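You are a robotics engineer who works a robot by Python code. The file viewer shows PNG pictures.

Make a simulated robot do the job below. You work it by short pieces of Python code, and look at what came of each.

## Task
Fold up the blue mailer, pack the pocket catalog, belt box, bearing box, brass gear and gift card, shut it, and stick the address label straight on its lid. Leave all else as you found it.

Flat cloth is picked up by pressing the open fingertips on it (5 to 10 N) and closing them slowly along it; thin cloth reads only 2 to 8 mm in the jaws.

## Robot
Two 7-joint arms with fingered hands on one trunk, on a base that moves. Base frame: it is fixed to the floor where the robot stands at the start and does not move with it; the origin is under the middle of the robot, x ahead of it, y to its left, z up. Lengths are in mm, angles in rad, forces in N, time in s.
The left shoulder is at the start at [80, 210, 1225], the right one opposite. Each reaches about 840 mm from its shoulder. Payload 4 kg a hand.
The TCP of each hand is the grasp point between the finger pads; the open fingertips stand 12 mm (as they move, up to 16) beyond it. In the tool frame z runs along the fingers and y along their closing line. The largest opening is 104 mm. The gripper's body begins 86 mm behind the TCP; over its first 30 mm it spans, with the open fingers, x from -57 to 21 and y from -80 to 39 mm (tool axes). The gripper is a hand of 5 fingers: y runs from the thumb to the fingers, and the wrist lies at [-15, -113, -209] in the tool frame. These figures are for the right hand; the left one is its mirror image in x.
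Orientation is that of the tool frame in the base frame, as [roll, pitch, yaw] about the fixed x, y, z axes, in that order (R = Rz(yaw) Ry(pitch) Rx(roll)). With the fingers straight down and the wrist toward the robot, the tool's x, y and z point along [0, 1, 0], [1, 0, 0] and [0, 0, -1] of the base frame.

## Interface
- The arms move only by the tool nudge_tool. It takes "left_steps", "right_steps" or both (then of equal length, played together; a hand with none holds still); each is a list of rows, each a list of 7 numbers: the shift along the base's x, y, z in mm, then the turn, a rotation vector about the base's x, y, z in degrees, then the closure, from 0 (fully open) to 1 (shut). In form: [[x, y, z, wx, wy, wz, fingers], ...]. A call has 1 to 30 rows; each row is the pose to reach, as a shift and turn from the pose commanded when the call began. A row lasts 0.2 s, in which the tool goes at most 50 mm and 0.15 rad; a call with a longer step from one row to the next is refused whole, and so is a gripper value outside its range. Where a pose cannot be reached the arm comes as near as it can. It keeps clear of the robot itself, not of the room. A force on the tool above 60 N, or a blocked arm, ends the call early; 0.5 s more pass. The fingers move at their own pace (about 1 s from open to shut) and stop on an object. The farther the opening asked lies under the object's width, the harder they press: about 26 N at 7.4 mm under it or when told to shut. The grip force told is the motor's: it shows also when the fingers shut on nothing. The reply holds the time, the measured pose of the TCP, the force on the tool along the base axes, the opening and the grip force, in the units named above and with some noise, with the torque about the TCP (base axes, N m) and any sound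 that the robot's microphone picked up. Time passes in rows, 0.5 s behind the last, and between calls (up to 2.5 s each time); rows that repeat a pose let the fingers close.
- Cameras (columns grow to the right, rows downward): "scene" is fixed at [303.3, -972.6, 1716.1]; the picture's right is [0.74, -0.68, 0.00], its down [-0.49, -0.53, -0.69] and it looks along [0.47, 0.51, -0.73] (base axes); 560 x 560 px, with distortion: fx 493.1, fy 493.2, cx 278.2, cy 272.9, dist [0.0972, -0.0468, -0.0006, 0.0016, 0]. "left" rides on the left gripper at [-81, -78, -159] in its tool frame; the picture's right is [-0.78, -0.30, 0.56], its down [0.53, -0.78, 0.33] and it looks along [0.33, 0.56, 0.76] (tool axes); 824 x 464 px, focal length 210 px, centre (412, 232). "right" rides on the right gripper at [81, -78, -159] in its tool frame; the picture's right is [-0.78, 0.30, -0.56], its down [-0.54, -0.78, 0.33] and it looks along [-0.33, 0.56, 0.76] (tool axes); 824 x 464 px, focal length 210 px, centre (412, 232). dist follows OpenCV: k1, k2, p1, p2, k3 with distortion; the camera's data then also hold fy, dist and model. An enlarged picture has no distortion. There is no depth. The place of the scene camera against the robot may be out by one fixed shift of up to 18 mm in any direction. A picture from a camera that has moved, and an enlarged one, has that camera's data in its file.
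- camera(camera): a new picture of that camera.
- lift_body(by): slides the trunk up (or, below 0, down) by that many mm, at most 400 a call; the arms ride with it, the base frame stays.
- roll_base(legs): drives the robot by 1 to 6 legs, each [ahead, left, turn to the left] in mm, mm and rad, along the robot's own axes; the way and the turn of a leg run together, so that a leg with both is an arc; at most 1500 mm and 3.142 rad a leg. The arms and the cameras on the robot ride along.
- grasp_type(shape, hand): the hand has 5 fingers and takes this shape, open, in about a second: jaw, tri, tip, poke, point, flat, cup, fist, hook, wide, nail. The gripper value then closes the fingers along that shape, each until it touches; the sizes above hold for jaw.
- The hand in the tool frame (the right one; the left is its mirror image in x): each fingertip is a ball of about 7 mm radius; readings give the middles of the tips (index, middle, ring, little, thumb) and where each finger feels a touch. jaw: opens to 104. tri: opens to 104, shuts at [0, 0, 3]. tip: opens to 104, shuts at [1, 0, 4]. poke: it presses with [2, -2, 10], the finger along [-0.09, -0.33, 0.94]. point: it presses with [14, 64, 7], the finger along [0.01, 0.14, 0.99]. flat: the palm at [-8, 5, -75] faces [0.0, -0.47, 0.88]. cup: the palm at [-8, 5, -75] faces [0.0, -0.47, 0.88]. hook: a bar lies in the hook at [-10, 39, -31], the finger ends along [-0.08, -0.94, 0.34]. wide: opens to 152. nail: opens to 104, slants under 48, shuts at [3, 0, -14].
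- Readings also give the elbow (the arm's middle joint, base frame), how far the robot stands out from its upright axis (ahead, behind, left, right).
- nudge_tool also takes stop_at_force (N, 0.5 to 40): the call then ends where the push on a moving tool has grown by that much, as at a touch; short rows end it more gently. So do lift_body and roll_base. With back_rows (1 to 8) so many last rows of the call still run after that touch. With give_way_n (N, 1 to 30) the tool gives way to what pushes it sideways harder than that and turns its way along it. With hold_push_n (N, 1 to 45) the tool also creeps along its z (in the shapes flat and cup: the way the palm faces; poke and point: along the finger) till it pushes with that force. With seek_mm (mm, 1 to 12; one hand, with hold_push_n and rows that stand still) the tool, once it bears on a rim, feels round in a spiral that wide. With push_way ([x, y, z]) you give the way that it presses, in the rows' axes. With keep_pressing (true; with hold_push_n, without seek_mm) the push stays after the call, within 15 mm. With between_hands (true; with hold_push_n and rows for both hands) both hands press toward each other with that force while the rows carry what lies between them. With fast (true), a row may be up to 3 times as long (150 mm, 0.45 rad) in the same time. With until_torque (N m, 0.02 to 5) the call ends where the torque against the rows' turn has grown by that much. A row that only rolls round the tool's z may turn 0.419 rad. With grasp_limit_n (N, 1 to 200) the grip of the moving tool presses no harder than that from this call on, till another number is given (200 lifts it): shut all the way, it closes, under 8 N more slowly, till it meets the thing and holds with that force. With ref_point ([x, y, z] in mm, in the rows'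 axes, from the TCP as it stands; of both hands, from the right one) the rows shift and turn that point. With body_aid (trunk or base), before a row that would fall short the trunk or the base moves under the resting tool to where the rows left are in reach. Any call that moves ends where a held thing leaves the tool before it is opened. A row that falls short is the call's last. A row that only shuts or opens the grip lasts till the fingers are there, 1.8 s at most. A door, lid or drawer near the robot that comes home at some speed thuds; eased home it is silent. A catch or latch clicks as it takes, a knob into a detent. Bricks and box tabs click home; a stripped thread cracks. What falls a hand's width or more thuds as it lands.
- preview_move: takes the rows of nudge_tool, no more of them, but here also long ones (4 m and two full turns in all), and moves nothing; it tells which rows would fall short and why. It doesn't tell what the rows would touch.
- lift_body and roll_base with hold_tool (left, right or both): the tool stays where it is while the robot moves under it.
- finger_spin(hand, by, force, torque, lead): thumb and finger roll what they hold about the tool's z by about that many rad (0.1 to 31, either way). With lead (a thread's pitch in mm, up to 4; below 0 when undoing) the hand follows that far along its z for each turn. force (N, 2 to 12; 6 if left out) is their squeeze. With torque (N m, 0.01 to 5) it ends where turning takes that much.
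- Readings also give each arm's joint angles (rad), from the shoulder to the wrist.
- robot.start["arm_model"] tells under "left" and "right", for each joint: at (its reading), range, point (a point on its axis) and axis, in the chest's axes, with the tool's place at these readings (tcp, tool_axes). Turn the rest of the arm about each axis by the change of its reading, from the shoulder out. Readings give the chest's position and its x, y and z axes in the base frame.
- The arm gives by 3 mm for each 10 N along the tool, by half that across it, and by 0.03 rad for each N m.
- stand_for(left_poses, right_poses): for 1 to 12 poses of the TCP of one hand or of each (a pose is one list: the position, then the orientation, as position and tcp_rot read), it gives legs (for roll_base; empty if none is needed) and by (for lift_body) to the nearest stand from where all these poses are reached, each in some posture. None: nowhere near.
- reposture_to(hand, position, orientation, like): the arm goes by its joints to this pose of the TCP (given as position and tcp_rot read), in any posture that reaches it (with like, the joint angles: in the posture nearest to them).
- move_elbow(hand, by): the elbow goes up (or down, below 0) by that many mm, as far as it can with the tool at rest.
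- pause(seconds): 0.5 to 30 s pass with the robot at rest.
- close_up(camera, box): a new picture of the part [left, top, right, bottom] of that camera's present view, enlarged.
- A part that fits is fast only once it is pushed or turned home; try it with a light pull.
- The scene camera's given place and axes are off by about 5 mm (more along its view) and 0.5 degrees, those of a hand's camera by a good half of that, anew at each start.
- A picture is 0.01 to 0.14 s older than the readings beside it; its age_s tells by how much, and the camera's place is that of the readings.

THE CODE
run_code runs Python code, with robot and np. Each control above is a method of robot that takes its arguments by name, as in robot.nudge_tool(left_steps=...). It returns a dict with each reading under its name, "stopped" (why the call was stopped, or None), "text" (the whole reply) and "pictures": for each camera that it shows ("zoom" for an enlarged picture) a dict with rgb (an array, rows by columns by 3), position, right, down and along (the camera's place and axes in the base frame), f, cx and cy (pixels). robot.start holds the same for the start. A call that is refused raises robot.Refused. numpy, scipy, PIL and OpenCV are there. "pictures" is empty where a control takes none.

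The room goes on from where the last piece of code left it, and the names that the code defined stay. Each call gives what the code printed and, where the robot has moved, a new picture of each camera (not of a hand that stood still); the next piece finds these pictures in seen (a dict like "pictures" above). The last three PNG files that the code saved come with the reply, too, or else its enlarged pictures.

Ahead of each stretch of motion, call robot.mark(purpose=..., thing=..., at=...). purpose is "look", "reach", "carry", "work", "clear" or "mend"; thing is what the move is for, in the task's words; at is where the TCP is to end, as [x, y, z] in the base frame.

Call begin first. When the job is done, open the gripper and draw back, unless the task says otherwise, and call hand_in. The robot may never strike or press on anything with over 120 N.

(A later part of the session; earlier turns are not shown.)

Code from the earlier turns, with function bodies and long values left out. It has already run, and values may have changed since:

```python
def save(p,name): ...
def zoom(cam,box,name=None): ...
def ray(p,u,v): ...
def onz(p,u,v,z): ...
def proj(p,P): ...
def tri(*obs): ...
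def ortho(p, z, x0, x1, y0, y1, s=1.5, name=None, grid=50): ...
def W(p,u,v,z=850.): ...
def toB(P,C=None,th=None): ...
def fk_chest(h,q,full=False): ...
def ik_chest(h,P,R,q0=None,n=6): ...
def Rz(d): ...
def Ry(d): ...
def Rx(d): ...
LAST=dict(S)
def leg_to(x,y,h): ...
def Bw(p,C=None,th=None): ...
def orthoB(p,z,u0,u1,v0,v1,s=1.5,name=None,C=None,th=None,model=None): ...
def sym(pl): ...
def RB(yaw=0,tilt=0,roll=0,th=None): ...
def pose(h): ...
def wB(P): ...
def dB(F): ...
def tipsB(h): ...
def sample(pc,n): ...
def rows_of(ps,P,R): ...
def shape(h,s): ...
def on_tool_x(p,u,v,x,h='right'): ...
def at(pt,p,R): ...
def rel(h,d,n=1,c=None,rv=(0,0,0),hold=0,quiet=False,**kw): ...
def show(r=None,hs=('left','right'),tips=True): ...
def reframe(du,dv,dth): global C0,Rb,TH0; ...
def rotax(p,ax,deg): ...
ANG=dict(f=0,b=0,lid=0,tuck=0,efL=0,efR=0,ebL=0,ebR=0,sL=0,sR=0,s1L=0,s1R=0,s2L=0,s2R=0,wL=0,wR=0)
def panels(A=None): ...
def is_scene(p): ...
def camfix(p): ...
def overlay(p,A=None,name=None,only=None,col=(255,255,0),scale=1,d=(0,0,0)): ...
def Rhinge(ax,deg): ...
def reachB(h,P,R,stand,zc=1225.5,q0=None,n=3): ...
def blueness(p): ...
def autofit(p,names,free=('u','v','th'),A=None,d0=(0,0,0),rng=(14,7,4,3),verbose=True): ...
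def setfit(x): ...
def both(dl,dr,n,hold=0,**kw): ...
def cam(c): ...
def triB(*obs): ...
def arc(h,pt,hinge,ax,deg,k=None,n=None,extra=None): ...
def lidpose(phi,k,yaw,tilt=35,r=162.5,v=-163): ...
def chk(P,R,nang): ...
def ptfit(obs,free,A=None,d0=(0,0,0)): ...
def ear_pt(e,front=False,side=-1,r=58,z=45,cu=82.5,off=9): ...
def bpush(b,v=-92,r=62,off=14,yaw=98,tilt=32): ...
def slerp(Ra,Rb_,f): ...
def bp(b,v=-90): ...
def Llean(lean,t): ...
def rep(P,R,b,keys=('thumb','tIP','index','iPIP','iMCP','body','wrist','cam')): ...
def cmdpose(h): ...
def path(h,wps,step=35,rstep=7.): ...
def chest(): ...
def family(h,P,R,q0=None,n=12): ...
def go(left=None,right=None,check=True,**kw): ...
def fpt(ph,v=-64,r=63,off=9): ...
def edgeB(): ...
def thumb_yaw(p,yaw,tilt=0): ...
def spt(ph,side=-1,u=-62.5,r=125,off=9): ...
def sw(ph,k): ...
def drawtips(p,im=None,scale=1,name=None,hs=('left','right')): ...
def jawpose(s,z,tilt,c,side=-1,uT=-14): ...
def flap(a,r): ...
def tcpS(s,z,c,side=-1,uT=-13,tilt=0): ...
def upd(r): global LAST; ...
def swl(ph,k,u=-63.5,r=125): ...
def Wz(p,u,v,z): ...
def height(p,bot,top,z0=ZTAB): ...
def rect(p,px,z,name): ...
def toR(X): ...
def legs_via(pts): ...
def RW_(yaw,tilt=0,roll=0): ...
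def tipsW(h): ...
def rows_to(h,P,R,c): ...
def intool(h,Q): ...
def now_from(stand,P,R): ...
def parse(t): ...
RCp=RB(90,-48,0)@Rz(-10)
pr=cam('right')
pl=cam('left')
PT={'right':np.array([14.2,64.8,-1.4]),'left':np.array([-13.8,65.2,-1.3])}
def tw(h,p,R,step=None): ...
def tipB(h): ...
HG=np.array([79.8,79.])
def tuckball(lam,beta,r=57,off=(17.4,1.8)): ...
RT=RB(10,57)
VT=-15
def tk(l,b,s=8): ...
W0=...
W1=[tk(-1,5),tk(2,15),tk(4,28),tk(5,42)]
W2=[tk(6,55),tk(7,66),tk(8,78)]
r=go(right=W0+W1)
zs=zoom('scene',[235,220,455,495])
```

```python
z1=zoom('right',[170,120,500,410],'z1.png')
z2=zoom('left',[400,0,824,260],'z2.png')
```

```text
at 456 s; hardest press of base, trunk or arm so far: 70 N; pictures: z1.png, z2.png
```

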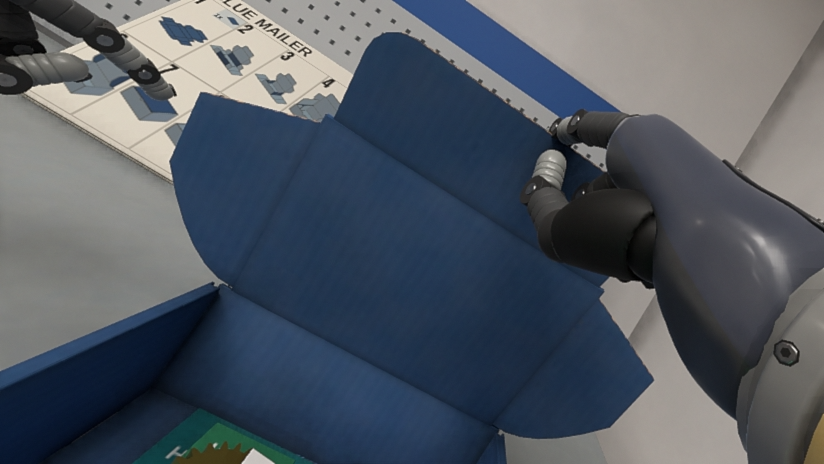

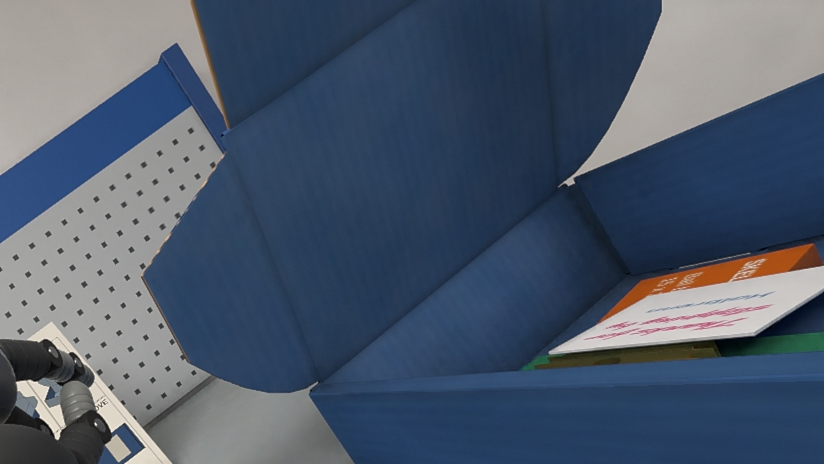

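```python
obs=[(z1,325,115,'lid',307,111),(z1,603,290,'lid',307,-111),(z1,201,93,'wL',275,180),(z1,653,380,'wR',275,-180),(z2,225,133,'lid',307,111),(z2,143,276,'wL',275,180),(z2,193,0,'tuck',350,104),(z1,386,32,'tuck',373,98)]
D=ptfit(obs[:6]+obs[7:],['lid','tuck','wL','wR','b'],{'lid':18})
A={**ANG,**D}
x=autofit(z1,['tuck','wL','wR'],['lid','tuck','wL','wR'],A);A.update(zip(['lid','tuck','wL','wR'],x))
overlay(z2,A,'o2.png');overlay(zs,A,'os.png',scale=1.3);overlay(z1,A,'o1.png')
```

```text
{'lid': 14.0, 'tuck': 4.8, 'wL': -3.0, 'wR': 11.7, 'b': 91.3} err mm [2.9 1.1 2.4 0.7 2.9 4.4 0.5]
{'lid': np.float64(13.13), 'tuck': np.float64(8.25), 'wL': np.float64(-4.41), 'wR': np.float64(12.62)} n 103 rms 0.53 bias -0.73
at 456 s; hardest press of base, trunk or arm so far: 70 N; pictures: o2.png, os.png, o1.png
```

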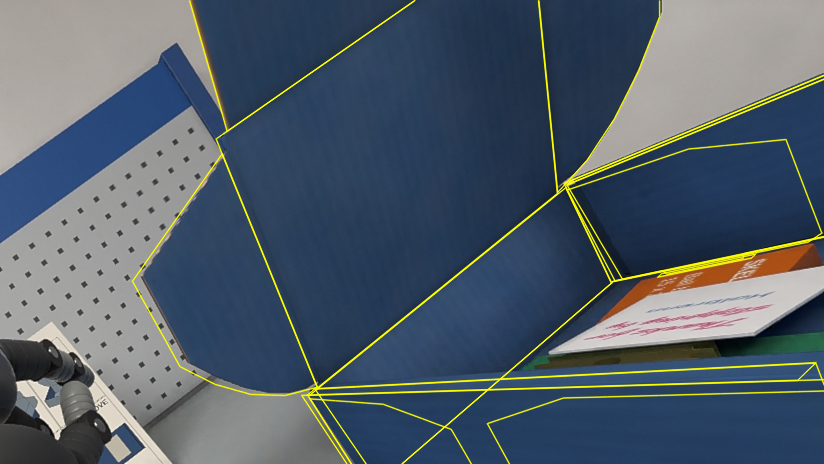

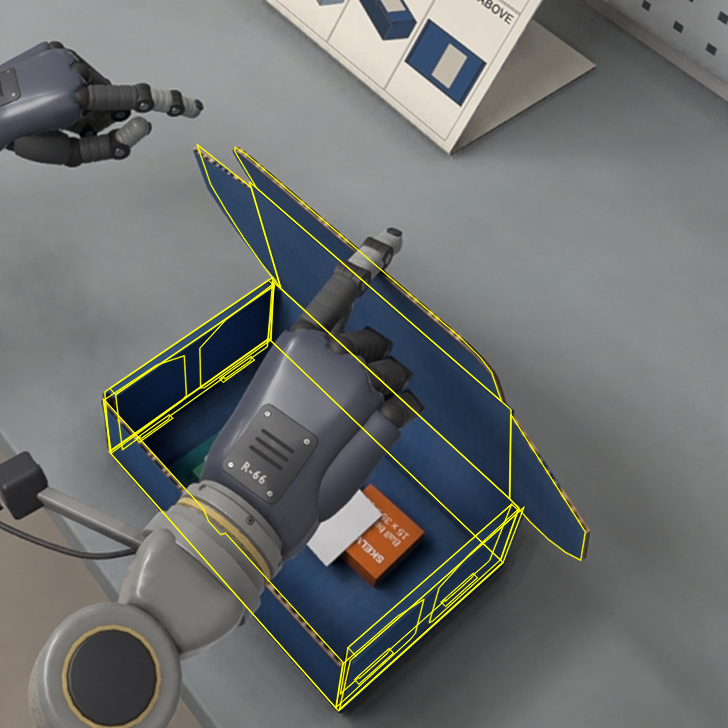

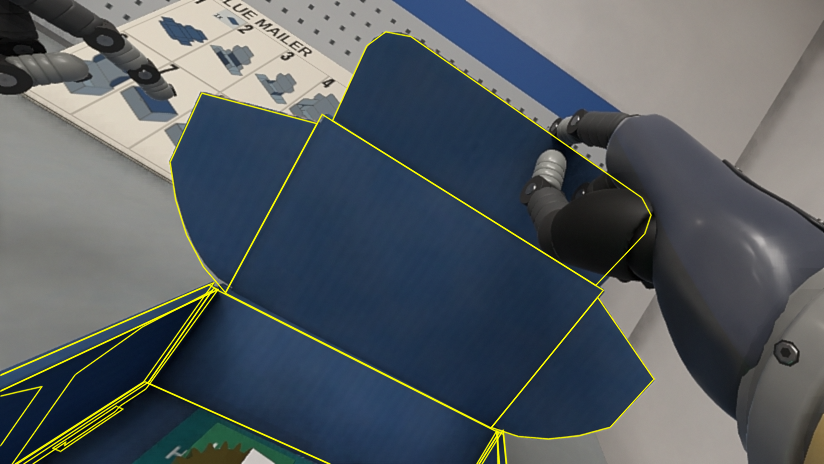

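```python
r=go(right=[tk(6,55,6),tk(7,66,6),tk(8,78,6)],hold=1)
print(tipB('right'))
z1=zoom('right',[170,120,500,410],'z1.png')
x=autofit(z1,['tuck','wL','wR'],['lid','tuck','wL','wR'],{**ANG,'lid':9,'tuck':75},rng=(30,14,7,4,3));A={**ANG,**dict(zip(['lid','tuck','wL','wR'],x))}
zs=zoom('scene',[235,220,455,495]);overlay(zs,A,'os.png',scale=1.3);overlay(z1,A,'o1.png')
```

```text
t 457.9 stopped:  {'right_touch': [[12.9, 47.2, -36.1], None, None, None, None], 'hardest press of base, trunk or arm so far': '70 N', 'stops so far': 1}
right B [-28.9 -34.4 184.3] F [-2.9  0.   5.2] gap 0.0 grip 0.1 q [1.038, 0.595, -2.07, 2.079, -1.028, -1.033, 1.421] elb [-359. -368.  138.]
   tips [[2.8, -15.6, 236.8], [-78.4, -52.8, 209.6], [-81.6, -68.7, 209.7], [-83.6, -81.0, 211.6], [-37.2, -18.4, 225.0]]
[  2.79 -15.61 236.83]
{'lid': np.float64(18.21), 'tuck': np.float64(55.51), 'wL': np.float64(-4.33), 'wR': np.float64(14.0)} n 97 rms 0.34 bias -1.04
at 458 s; hardest press of base, trunk or arm so far: 70 N; pictures: scene, right, z1.png, os.png, o1.png
```

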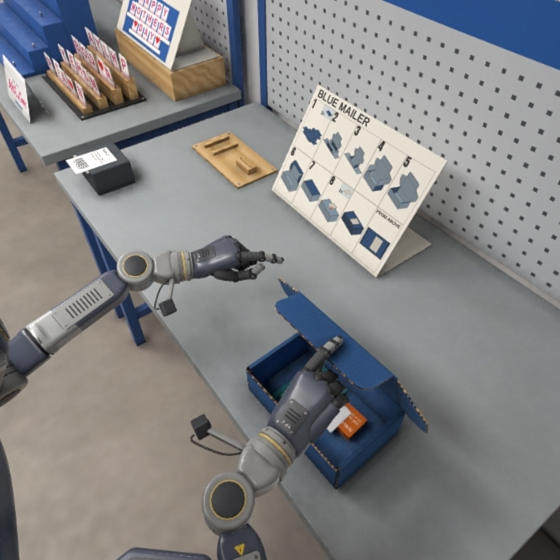

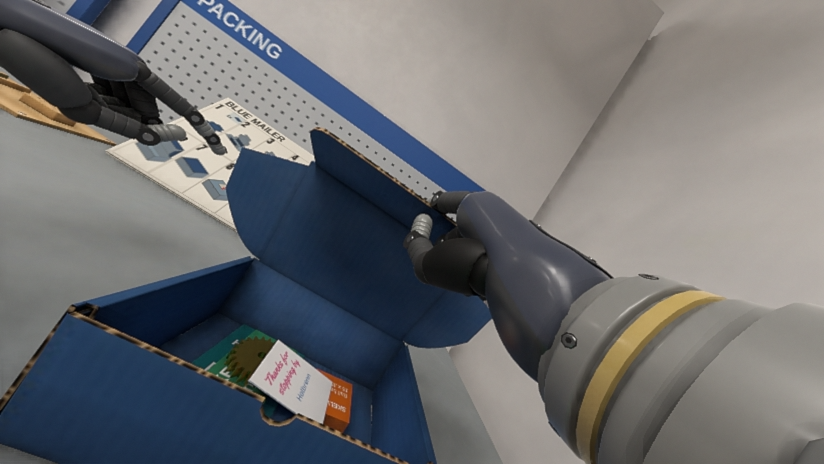

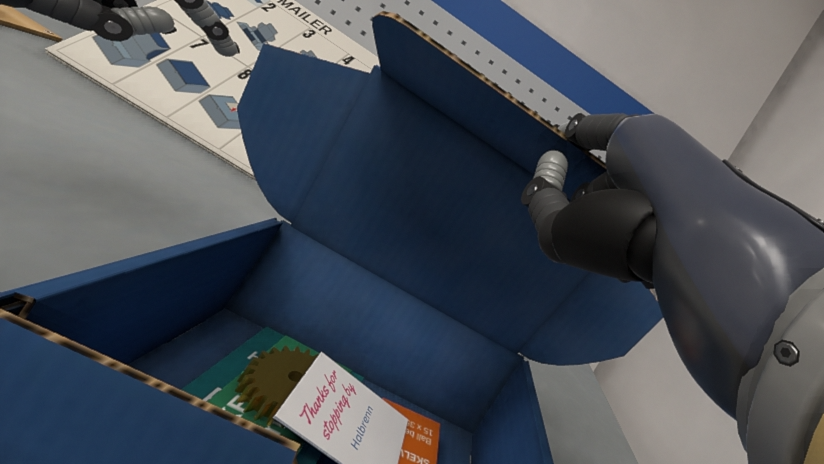

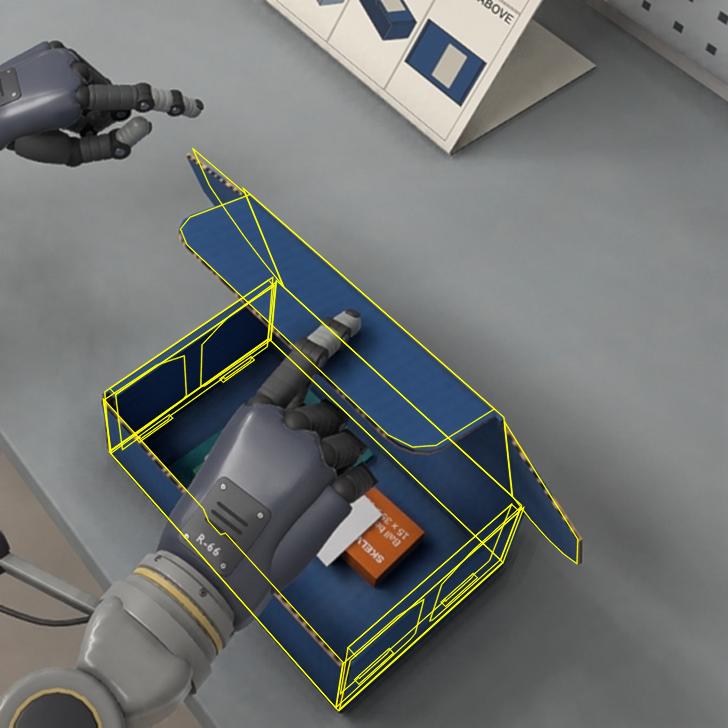

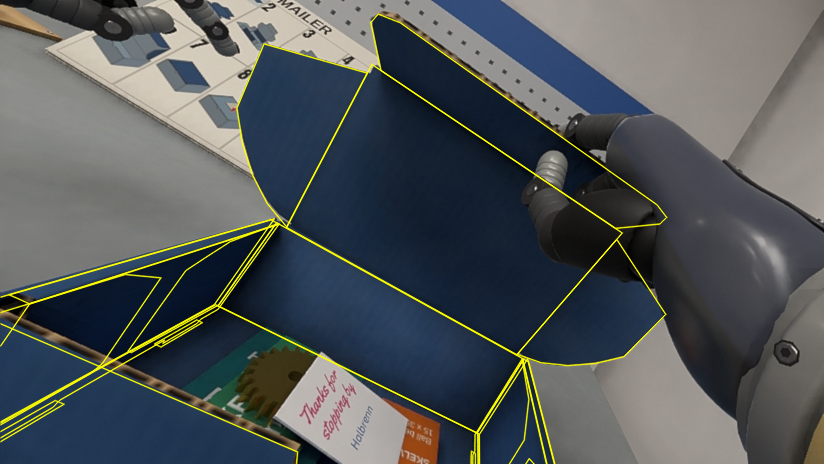

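```python
r=go(right=[tw('right',[9,VT,233],RT,4),tw('right',[14,VT,229],RT,4)],hold=1)
print(tipB('right'))
z1=zoom('right',[170,120,500,410])
x=autofit(z1,['tuck','wL','wR'],['lid','tuck','wL','wR'],{**ANG,'lid':15,'tuck':75},rng=(30,14,7,4,3));A={**ANG,**dict(zip(['lid','tuck','wL','wR'],x))}
zs=zoom('scene',[235,220,455,495]);overlay(zs,A,'os.png',scale=1.3)
```

```text
t 458.9 stopped:  {'right_touch': [[14.1, 63.2, 0.3], None, None, None, None], 'hardest press of base, trunk or arm so far': '70 N', 'stops so far': 1}
right B [-19.5 -35.3 177.1] F [-3.4 -0.9  8.2] gap 0.0 grip 0.0 q [1.044, 0.611, -2.061, 2.035, -1.049, -0.986, 1.473] elb [-356. -371.  137.]
   tips [[12.6, -15.9, 234.8], [-68.9, -54.4, 202.0], [-72.0, -70.3, 202.2], [-73.8, -82.6, 204.0], [-28.4, -19.3, 217.7]]
[ 12.58 -15.89 234.81]
{'lid': np.float64(15.19), 'tuck': np.float64(67.61), 'wL': np.float64(-2.75), 'wR': np.float64(10.99)} n 91 rms 0.35 bias -0.15
at 459 s; hardest press of base, trunk or arm so far: 70 N; pictures: scene, right, os.png
```

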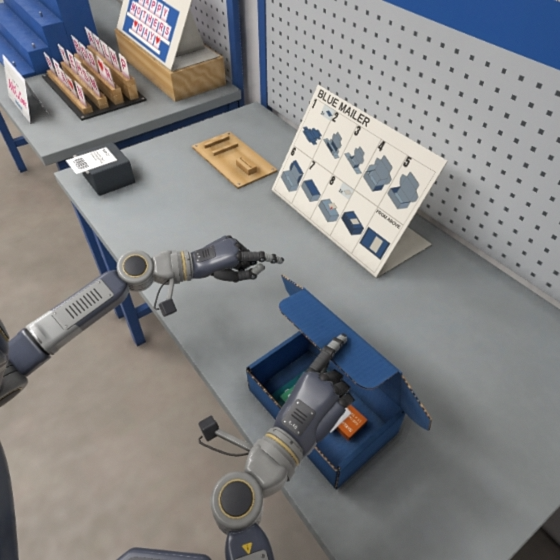

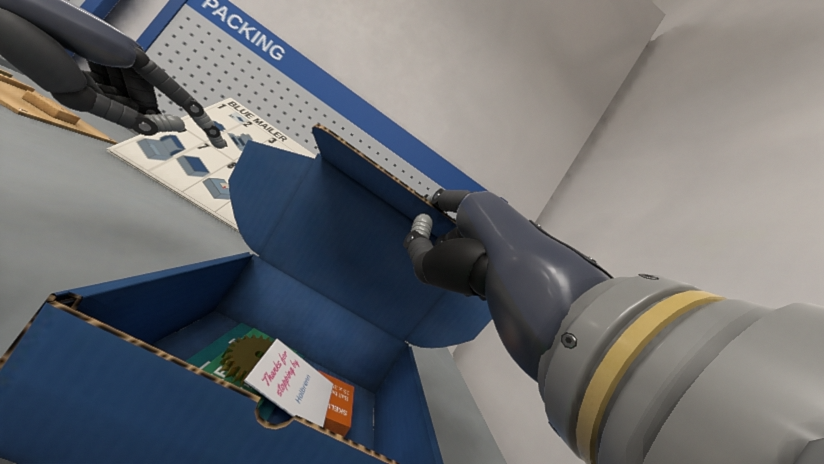

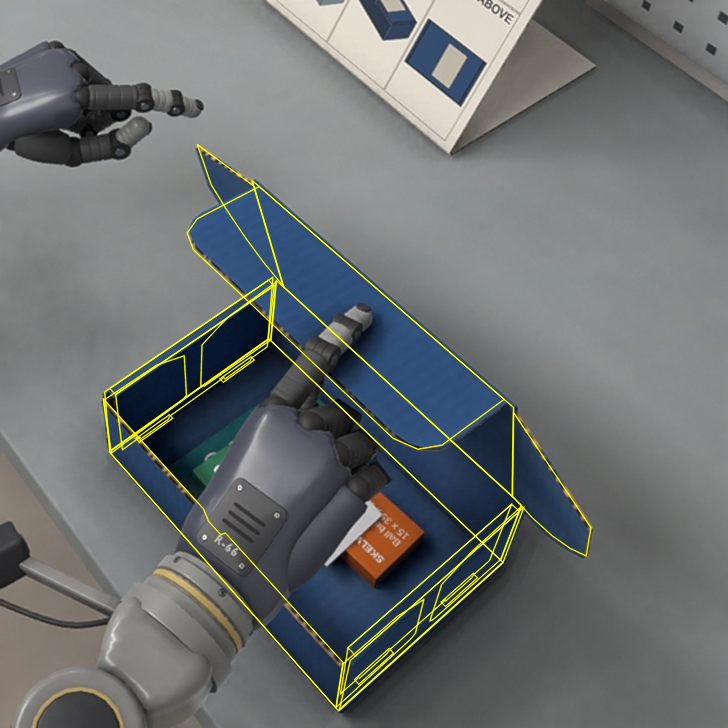

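```python
RRw=RB(25,47)
W=[tw('right',[12,VT,223],RT,3),tw('right',[12,VT,223],RT,1),tw('right',[5,VT,250],RT,14),tw('right',[-30,VT-15,272],RT,20),tw('right',[-35,-160,240],RB(20,52)),tw('right',[25,-235,195],RRw),tw('right',[80,-225,170],RRw)]
go(right=W,preview=True)
robot.mark(purpose='reach',thing='wings of the lid',at=[float(x) for x in W[-1][0]])
r=go(right=W)
pr=cam('right');pl=cam('left')
zs=zoom('scene',[235,220,455,495])
x=autofit(zs,['tuck','wL','wR'],['lid','tuck','wL','wR'],{**ANG,'lid':3,'tuck':45},rng=(20,14,7,4,3));A={**ANG,**dict(zip(['lid','tuck','wL','wR'],x))}
overlay(zs,A,'os.png',scale=1.3);overlay(pr,A,'or.png');overlay(pl,A,'ol.png')
```

```text
preview n=16: right hand would fall short: row 15, 16 (row 15: joint 7 at its end (1 is at the shoulder); short by 32.0 mm and 0.017 rad; another posture of the arm reaches the last pose; with body_aid the robot looks for a place from which the rows are in reach)
Traceback (most recent call last):
  File "code160", line 5, in <module>
    r=go(right=W)
  File "code60", line 22, in go
    if 'every row is in reach' not in r['text']: raise RuntimeError(b.getvalue())
                                                 ^^^^^^^^^^^^^^^^^^^^^^^^^^^^^^^^
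RuntimeError: preview n=16: right hand would fall short: row 15, 16 (row 15: joint 7 at its end (1 is at the shoulder); short by 32.0 mm and 0.017 rad; another posture of the arm reaches the last pose; with body_aid the robot looks for a place from which the rows are in reach)
at 459 s; hardest press of base, trunk or arm so far: 70 N; pictures: scene
```

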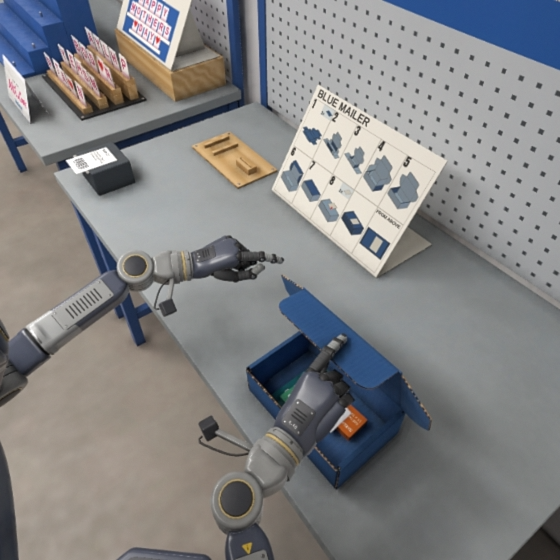

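```python
def wingball(s_,lam,beta,alpha=25,s=105,r=52,ext=20):
    """index ball centre for the wing on side s_ (+1 left)"""
    b=np.radians(beta);a=np.radians(alpha);l=np.radians(lam)
    if beta<=90-alpha:
        d=69*np.sin(b)-9*np.sin(a)-ext*np.cos(a);v=111+69*np.cos(b)+9*np.cos(a)-ext*np.sin(a)
    else:
        d=r*np.sin(b)-9*np.cos(b);v=111+r*np.cos(b)+9*np.sin(b)
    return np.array([HG[0]-s*np.sin(l)-d*np.cos(l),s_*v,HG[1]+s*np.cos(l)-d*np.sin(l)])
for t0,tf,te in((47,40,25),(40,35,20),(35,30,15)):
    RRw=RB(25,t0)
    W=[tw('right',[12,VT,223],RT,3),tw('right',[5,VT,250],RT,14),tw('right',[-30,VT-15,272],RB(12,50),20),tw('right',[-25,-160,235],RB(15,28)),tw('right',[35,-235,190],RB(22,28)),tw('right',[80,-225,170],RRw)]
    F=[tw('right',wingball(-1,3,0,s=92),RRw),tw('right',wingball(-1,8,50,s=98),RB(25,(t0+tf)/2)),tw('right',wingball(-1,10,96),RB(25,tf)),tw('right',wingball(-1,57,96),RB(25,te))]
    FL=[tw('left',wingball(1,3,0,s=92),RB(-25,t0)),tw('left',wingball(1,8,50,s=98),RB(-25,(t0+tf)/2)),tw('left',wingball(1,10,96),RB(-25,tf)),tw('left',wingball(1,57,96),RB(-25,te))]
    go(right=W+F,preview=True);go(left=FL,preview=True)
    q=LAST['left_joint angles']
    for w in FL:
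        e,q,el=reachB('left',w[0],w[1],wB(np.array([*LAST['robot x, y, heading'][:2],0]))[:2],LAST['chest position'][2],q);print(e,q,el)
```

```text
preview n=25: every row is in reach
preview n=8: every row is in reach
0.0 [ 1.17  0.25 -0.99  1.7   1.25 -0.68 -0.99] [-422.  287.   86.]
0.0 [ 0.71 -0.04 -0.39  1.95  1.03 -0.91 -0.98] [-460.  206.   80.]
0.0 [ 0.43 -0.13 -0.25  2.09  0.81 -0.88 -0.79] [-487.  201.   84.]
0.0 [-0.08 -0.27  0.18  2.14  0.62 -0.94 -0.62] [-530.  225.   95.]
preview n=24: every row is in reach
preview n=8: every row is in reach
0.0 [ 1.26  0.42 -1.19  1.76  1.06 -0.68 -0.63] [-414.  338.  103.]
0.0 [ 0.79  0.02 -0.5   2.    0.87 -1.01 -0.78] [-446.  220.   79.]
0.0 [ 0.37 -0.07 -0.21  2.13  0.68 -1.   -0.63] [-470.  211.   81.]
0.0 [-0.16 -0.19  0.23  2.17  0.51 -1.09 -0.51] [-508.  229.   88.]
preview n=23: every row is in reach
preview n=8: every row is in reach
0.0 [ 1.24  0.53 -1.22  1.79  0.96 -0.74 -0.42] [-402.  366.  117.]
0.0 [ 1.24  0.16 -1.03  2.03  0.78 -1.05 -0.57] [-436.  261.   81.]
0.0 [ 0.4   0.01 -0.27  2.15  0.58 -1.13 -0.51] [-448.  220.   79.]
0.0 [-0.07 -0.1   0.13  2.18  0.42 -1.26 -0.45] [-482.  222.   83.]
at 459 s; hardest press of base, trunk or arm so far: 70 N; pictures: scene
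```

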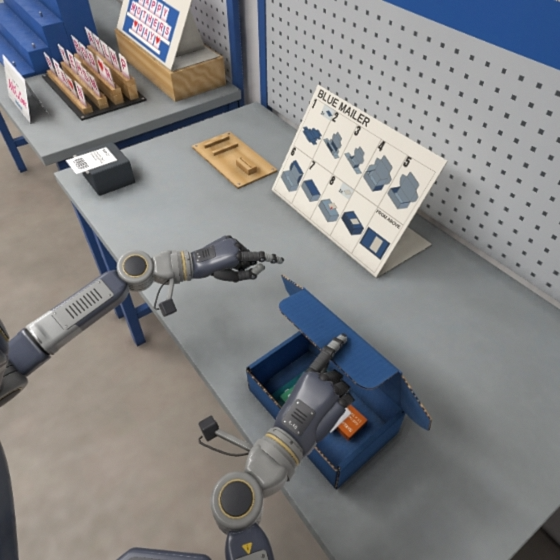

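```python
RRw=RB(25,47)
W=[tw('right',[12,VT,223],RT,3),tw('right',[5,VT,250],RT,14),tw('right',[-30,VT-15,272],RB(12,50),20),tw('right',[-25,-160,235],RB(15,28)),tw('right',[35,-235,190],RB(22,28)),tw('right',[80,-225,170],RRw)]
robot.mark(purpose='reach',thing='wings of the lid',at=[float(x) for x in W[-1][0]])
r=go(right=W)
pr=cam('right');pl=cam('left')
zs=zoom('scene',[235,220,455,495])
x=autofit(zs,['tuck','wL','wR'],['lid','tuck','wL','wR'],{**ANG,'lid':3,'tuck':45},rng=(20,14,7,4,3));A={**ANG,**dict(zip(['lid','tuck','wL','wR'],x))}
overlay(zs,A,'os.png',scale=1.3);overlay(pr,A,'or.png');overlay(pl,A,'ol.png')
```

```text
t 462.9 stopped:  {'hardest press of base, trunk or arm so far': '70 N', 'stops so far': 1}
right B [  48.5 -259.8  117.6] F [1.  0.4 0.1] gap 96.0 grip 0.1 q [1.492, 1.072, -1.908, 1.641, 0.297, 0.199, 0.709] elb [-430. -473.  249.]
   tips [[80.9, -229.9, 163.2], [10.5, -288.4, 151.8], [11.7, -304.5, 153.0], [13.4, -316.7, 155.6], [42.1, -242.9, 158.4]]
{'lid': np.float64(7.0), 'tuck': np.float64(39.88), 'wL': np.float64(0.5), 'wR': np.float64(14.85)} n 147 rms 0.43 bias 0.93
at 463 s; hardest press of base, trunk or arm so far: 70 N; pictures: scene, right, os.png, or.png, ol.png
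```

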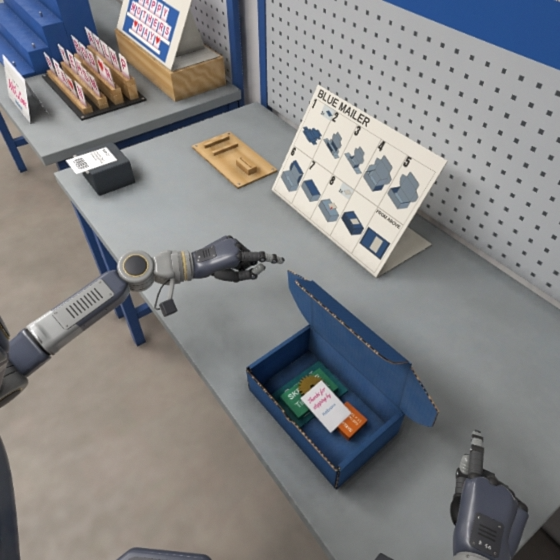

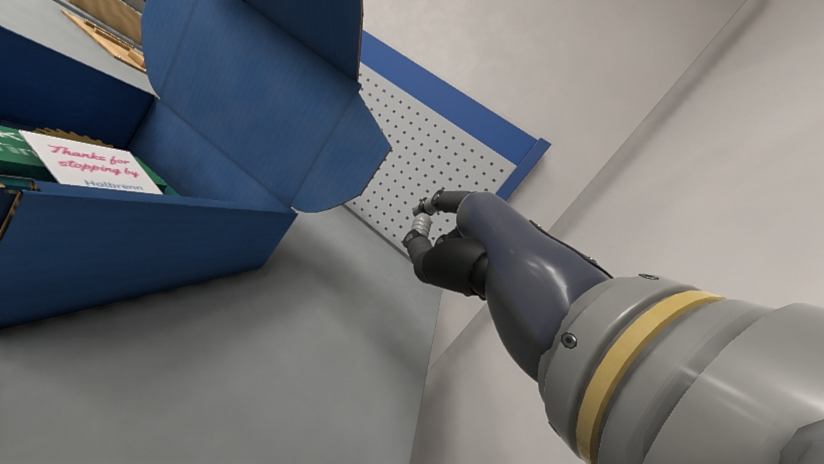

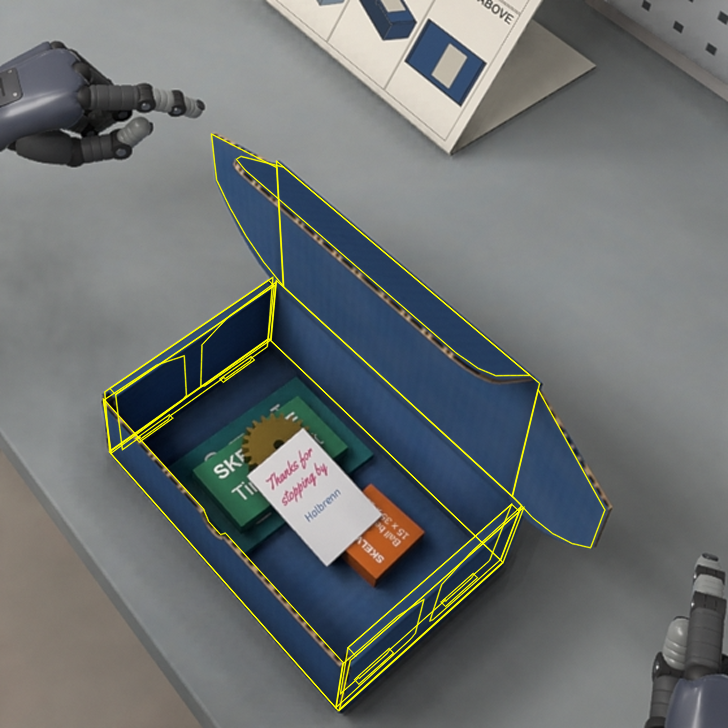

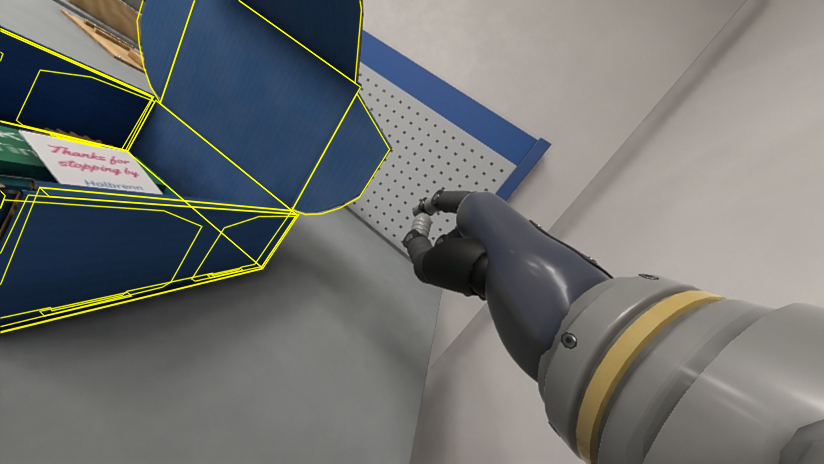

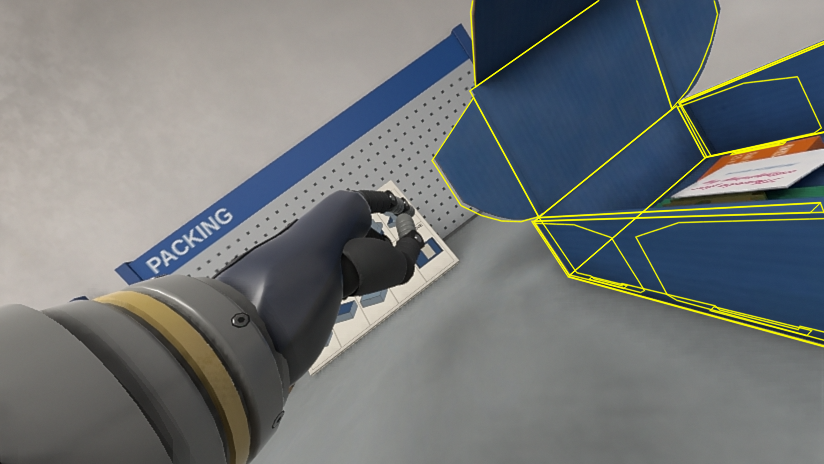

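```python
ANG.update(lid=6.5,tuck=41,wL=-1,wR=13.5)
for t in (47,38,30):
    w=tw('right',wingball(-1,6,13,s=92),RB(25,t));print(t);family('right',w[0],w[1],n=10)
print(LAST['chest position'])
```

```text
47
[ 1.07  1.57 -2.4   1.73  1.83  0.75 -0.3 ] [-301. -474.  398.]
[ 1.39  1.13 -2.    1.73  1.42  0.22 -0.36] [-402. -478.  264.]
[ 1.56  0.56 -1.6   1.73  1.54 -0.4  -0.97] [-452. -363.  130.]
[ 1.43  0.25 -1.2   1.73  1.33 -0.71 -1.05] [-441. -272.   91.]
[ 1.12  0.15 -0.8   1.73  1.27 -0.82 -1.1 ] [-431. -238.   85.]
[ 0.76  0.12 -0.4   1.73  1.24 -0.87 -1.12] [-425. -221.   84.]
[ 0.4   0.11  0.    1.73  1.21 -0.91 -1.14] [-420. -209.   84.]
[ 0.03  0.12  0.4   1.73  1.19 -0.95 -1.16] [-415. -197.   84.]
[-0.32  0.15  0.8   1.73  1.15 -1.   -1.18] [-407. -180.   85.]
[-0.63  0.25  1.2   1.73  1.09 -1.1  -1.24] [-390. -150.   91.]
38
[ 1.03  1.74 -2.4   1.81  2.01  0.62 -0.31] [-294. -463.  449.]
[ 1.32  1.32 -2.    1.81  2.32  0.17 -1.06] [-381. -492.  319.]
[ 1.48  0.75 -1.6   1.81  1.14 -0.45 -0.39] [-434. -410.  165.]
[ 1.36  0.38 -1.2   1.81  1.08 -0.78 -0.68] [-429. -310.  103.]
[ 1.07  0.24 -0.8   1.81  1.02 -0.93 -0.78] [-417. -262.   90.]
[ 0.74  0.19 -0.4   1.81  0.99 -1.   -0.84] [-408. -236.   86.]
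[ 0.38  0.18  0.    1.81  0.96 -1.06 -0.88] [-401. -217.   85.]
[ 0.03  0.19  0.4   1.81  0.92 -1.11 -0.93] [-392. -197.   86.]
[-0.31  0.24  0.8   1.81  0.88 -1.18 -0.99] [-380. -173.   90.]
[-0.59  0.38  1.2   1.81  0.79 -1.3  -1.1 ] [-355. -130.  103.]
30
[ 0.98  1.89 -2.4   1.84  2.15  0.49 -0.29] [-288. -444.  492.]
[ 1.39  0.95 -1.6   1.84  1.   -0.54 -0.04] [-409. -448.  210.]
[ 1.28  0.54 -1.2   1.84  0.95 -0.89 -0.4 ] [-409. -351.  123.]
[ 1.02  0.36 -0.8   1.84  0.88 -1.06 -0.55] [-396. -290.   99.]
[ 0.7   0.29 -0.4   1.84  0.83 -1.15 -0.64] [-385. -254.   91.]
[ 0.36  0.27  0.    1.84  0.78 -1.22 -0.71] [-375. -225.   90.]
[ 0.02  0.29  0.4   1.84  0.73 -1.28 -0.79] [-364. -198.   91.]
[-0.3   0.36  0.8   1.84  0.66 -1.36 -0.89] [-348. -163.   99.]
[-0.57  0.54  1.2   1.84  0.53 -1.48 -1.06] [-317. -109.  123.]
[161.2, -648.6, 1234.8]
at 463 s; hardest press of base, trunk or arm so far: 70 N; pictures: none, as the robot has not moved
```

```python
robot.mark(purpose='work',thing='wings of the lid',at=[float(x) for x in tw('right',wingball(-1,14,96,s=98),RRw)[0]])
r=upd(robot.move_elbow(hand='right',by=-115));show(r,['right'],False)
RLw=RB(-25,47)
def ww(l,bl,br,step=7,t=47,dv=0,s=98):
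    return tw('left',wingball(1,l,bl,s=s)+[0,dv,0],RB(-25,t),step),tw('right',wingball(-1,l,br,s=s)-[0,dv,0],RB(25,t),step)
seq=[ww(6,-1,13,20,dv=6),ww(6,-1,13,5,dv=0),ww(12,10,15,5,dv=-1),ww(14,22,22,5,dv=-2),ww(14,38,38,6,dv=-2)]
print([wB(s[0][0]+s[0][1]@PT['left']).round(0) for s in seq]);print([wB(s[1][0]+s[1][1]@PT['right']).round(0) for s in seq])
if LAST['right_joint angles'][5]<-0.2:
    r=go(left=[s[0] for s in seq],right=[s[1] for s in seq],tips=False,hold=1)
    print(tipB('left'),tipB('right'))
def look(A0,free=['lid','tuck','wL','wR'],names=['tuck','wL','wR']):
    global zs,pr,pl
    pr=cam('right');pl=cam('left');zs=zoom('scene',[235,220,455,495])
    x=autofit(zs,names,free,{**ANG,**A0},rng=(20,14,7,4,3));A={**ANG,**A0,**dict(zip(free,x))}
    overlay(zs,A,'os.png',scale=1.3);overlay(pr,A,'or.png');overlay(pl,A,'ol.png');return A
A=look(dict(lid=14,wL=35,wR=35))
```

```text
t 465.1 stopped:  {'hardest press of base, trunk or arm so far': '70 N', 'stops so far': 1}
right B [  49.3 -259.1  117.8] F [ 0.1 -0.2  0.3] gap 96.0 grip 0.0 q [1.571, 0.583, -1.484, 1.648, -1.419, 0.518, 2.005] elb [-450. -369.  127.]
[array([ 93., 186., 179.]), array([ 93., 180., 179.]), array([ 69., 178., 177.]), array([ 52., 173., 173.]), array([ 36., 163., 169.])]
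[array([  76., -184.,  177.]), array([  76., -178.,  177.]), array([  63., -176.,  176.]), array([  52., -173.,  173.]), array([  36., -163.,  169.])]
{'lid': np.float64(16.67), 'tuck': np.float64(25.28), 'wL': np.float64(-13.36), 'wR': np.float64(5.09)} n 57 rms 0.22 bias 0.57
at 465 s; hardest press of base, trunk or arm so far: 70 N; pictures: scene, os.png, or.png, ol.png
```

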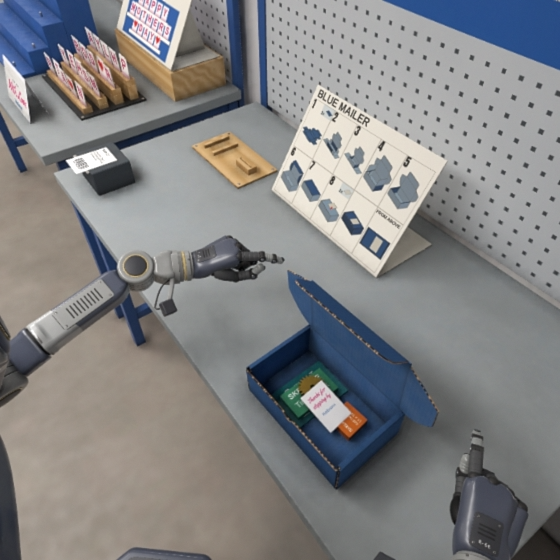

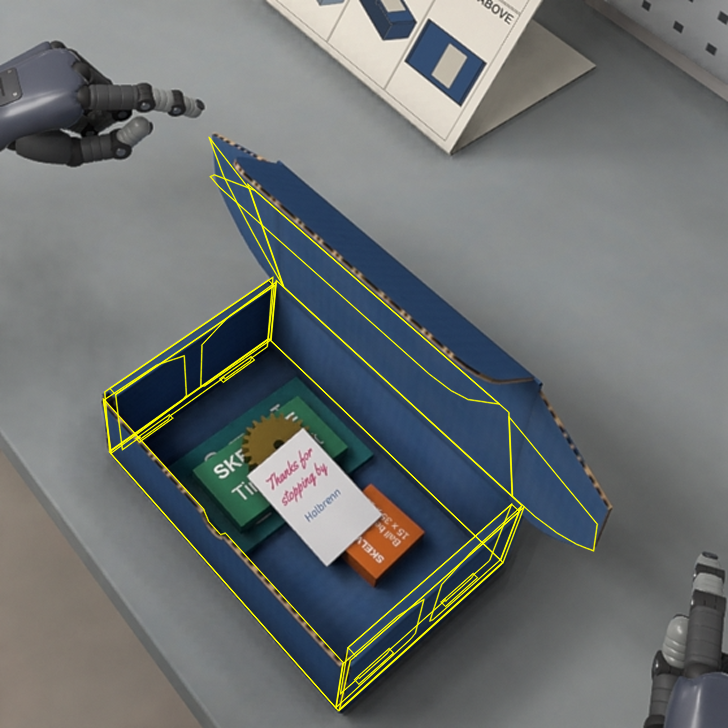

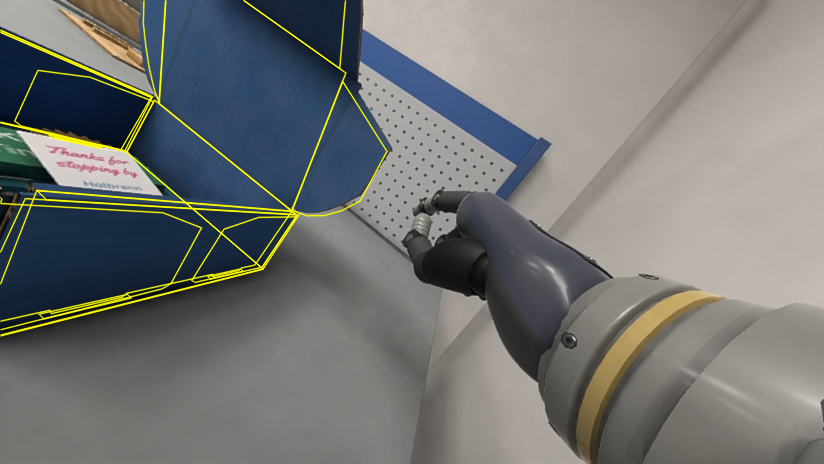

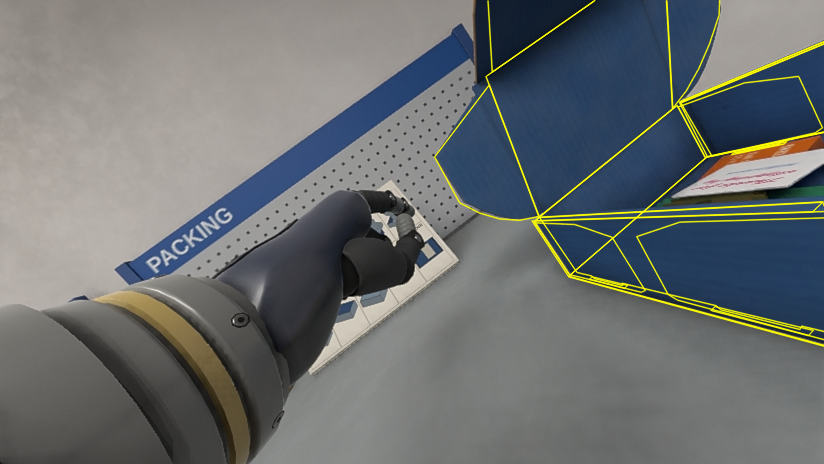

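```python
full=seq+[ww(14,65,65),ww(15,98,98,t=42),ww(35,98,98,t=35),ww(54,98,98,t=28)]
r=go(left=[s[0] for s in full],right=[s[1] for s in full],preview=True)
if 'every row' in r['text']:
    r=go(left=[s[0] for s in seq],right=[s[1] for s in seq],tips=False,hold=1)
    print(tipB('left'),tipB('right'))
    A=look(dict(lid=14,wL=35,wR=35))
```

```text
preview n=34: every row is in reach
t 468.8 stopped:  {'left_touch': [[-19.8, 56.9, -25.0], None, None, None, None], 'right_touch': [[19.9, 57.3, -27.2], None, None, None, None], 'hardest press of base, trunk or arm so far': '70 N', 'stops so far': 1}
left B [  3.8 193.4 121.3] F [-0.3  4.2  0.7] gap 0.0 grip 0.0 q [1.866, 0.545, -1.918, 1.904, 1.401, -0.33, -0.881] elb [-488.  364.  128.]
right B [   2.9 -193.1  120.7] F [ 0.5 -2.6  1.5] gap 0.1 grip 0.1 q [1.789, 0.648, -1.904, 1.888, -1.616, 0.257, 2.224] elb [-492. -383.  146.]
[ 36.18 162.45 167.9 ] [  36.33 -162.93  167.5 ]
{'lid': np.float64(14.17), 'tuck': np.float64(40.8), 'wL': np.float64(38.94), 'wR': np.float64(36.57)} n 123 rms 0.96 bias -0.25
at 469 s; hardest press of base, trunk or arm so far: 70 N; pictures: scene, right, left, os.png, or.png, ol.png
```

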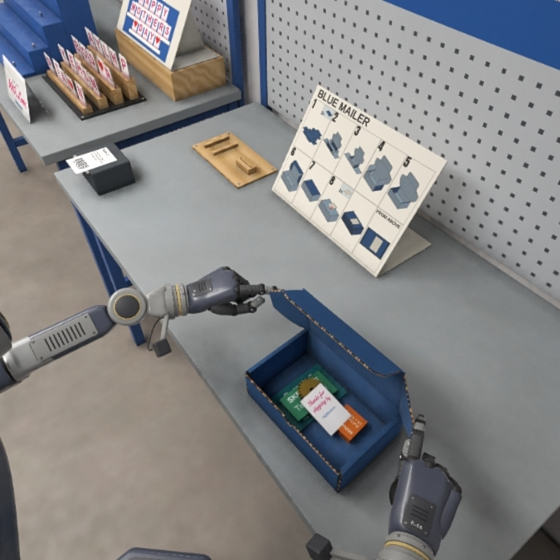

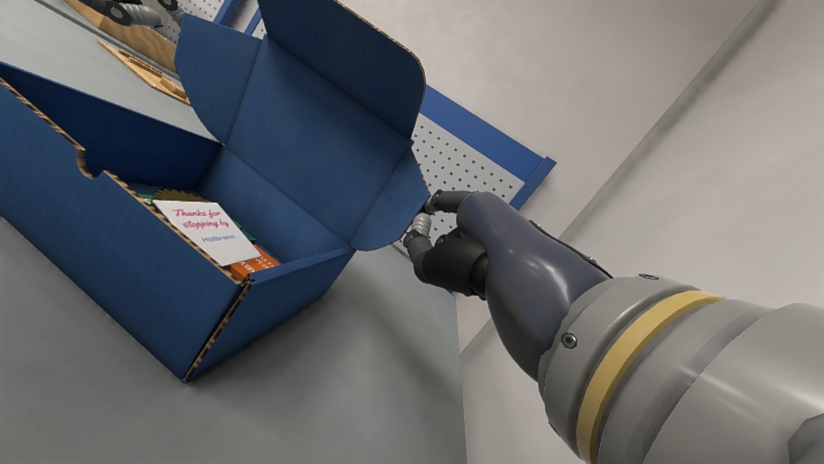

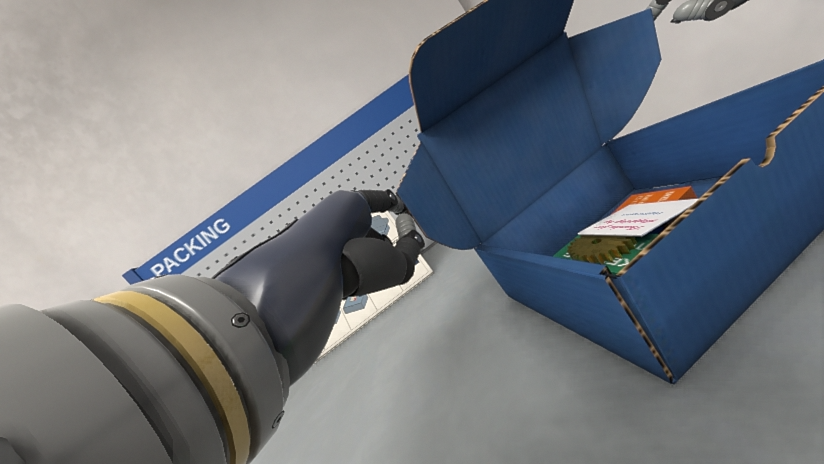

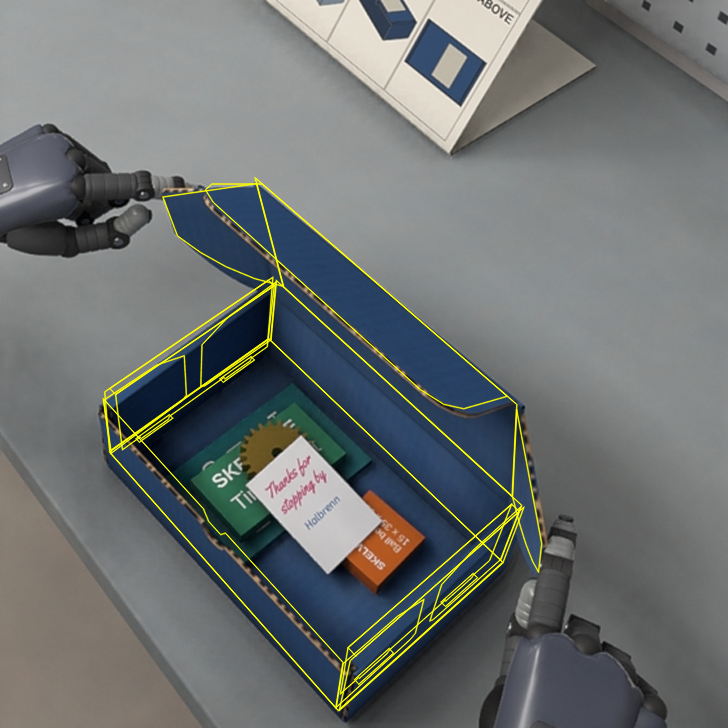

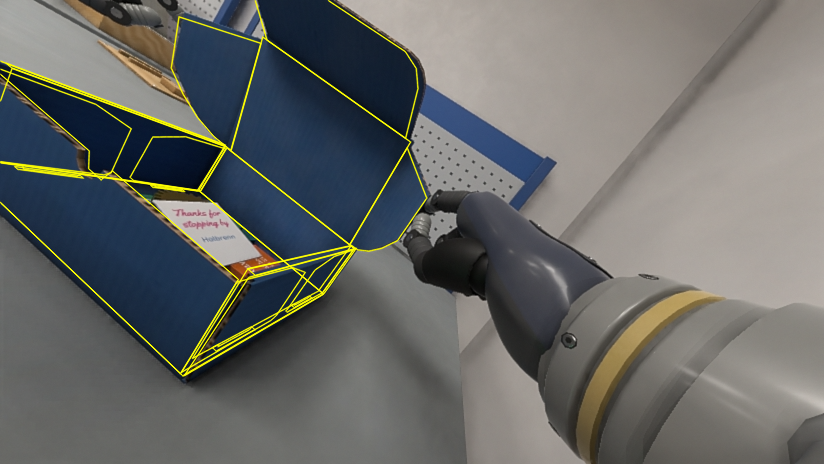

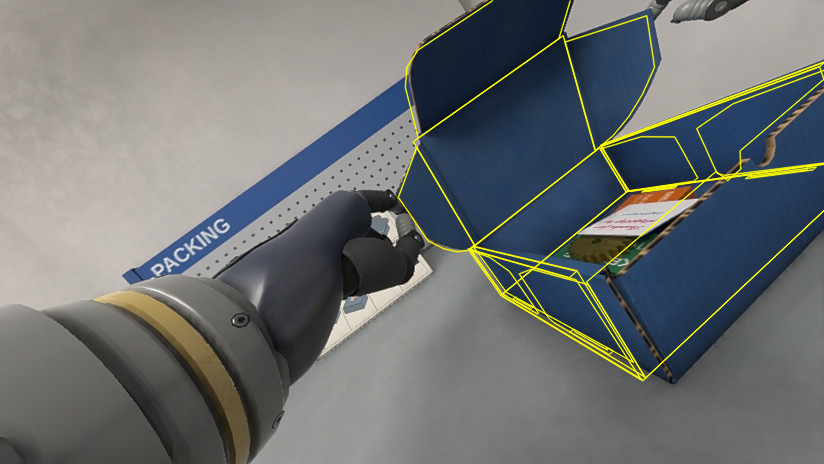

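```python
NM=['tuck','wL','wR','front','sL','sR','lid','back']
FR=['u','v','th','lid','tuck','wL','wR']
x=autofit(zs,NM,FR,A,d0=(-4,-4,0),rng=(10,7,4,3))
x2=autofit(pr,NM,FR,A,d0=(-4,-4,0),rng=(10,7,4,3))
x3=autofit(pl,NM,FR,A,d0=(-4,-4,0),rng=(10,7,4,3))
A={**ANG,**dict(zip(FR[3:],x[3:]))}
overlay(zs,A,'os.png',scale=1.3,d=x[:3]);overlay(pr,A,'or.png',d=x[:3]);overlay(pl,A,'ol.png',d=x[:3])
```

```text
{'u': np.float64(-4.52), 'v': np.float64(-5.64), 'th': np.float64(1.32), 'lid': np.float64(12.89), 'tuck': np.float64(40.82), 'wL': np.float64(32.24), 'wR': np.float64(41.88)} n 325 rms 0.29 bias 0.52
{'u': np.float64(-3.94), 'v': np.float64(-4.26), 'th': np.float64(0.88), 'lid': np.float64(12.14), 'tuck': np.float64(41.7), 'wL': np.float64(32.76), 'wR': np.float64(40.85)} n 278 rms 0.86 bias -0.43
{'u': np.float64(-7.75), 'v': np.float64(-5.46), 'th': np.float64(1.12), 'lid': np.float64(12.21), 'tuck': np.float64(44.85), 'wL': np.float64(33.84), 'wR': np.float64(38.6)} n 270 rms 0.46 bias -0.68
at 469 s; hardest press of base, trunk or arm so far: 70 N; pictures: os.png, or.png, ol.png
```

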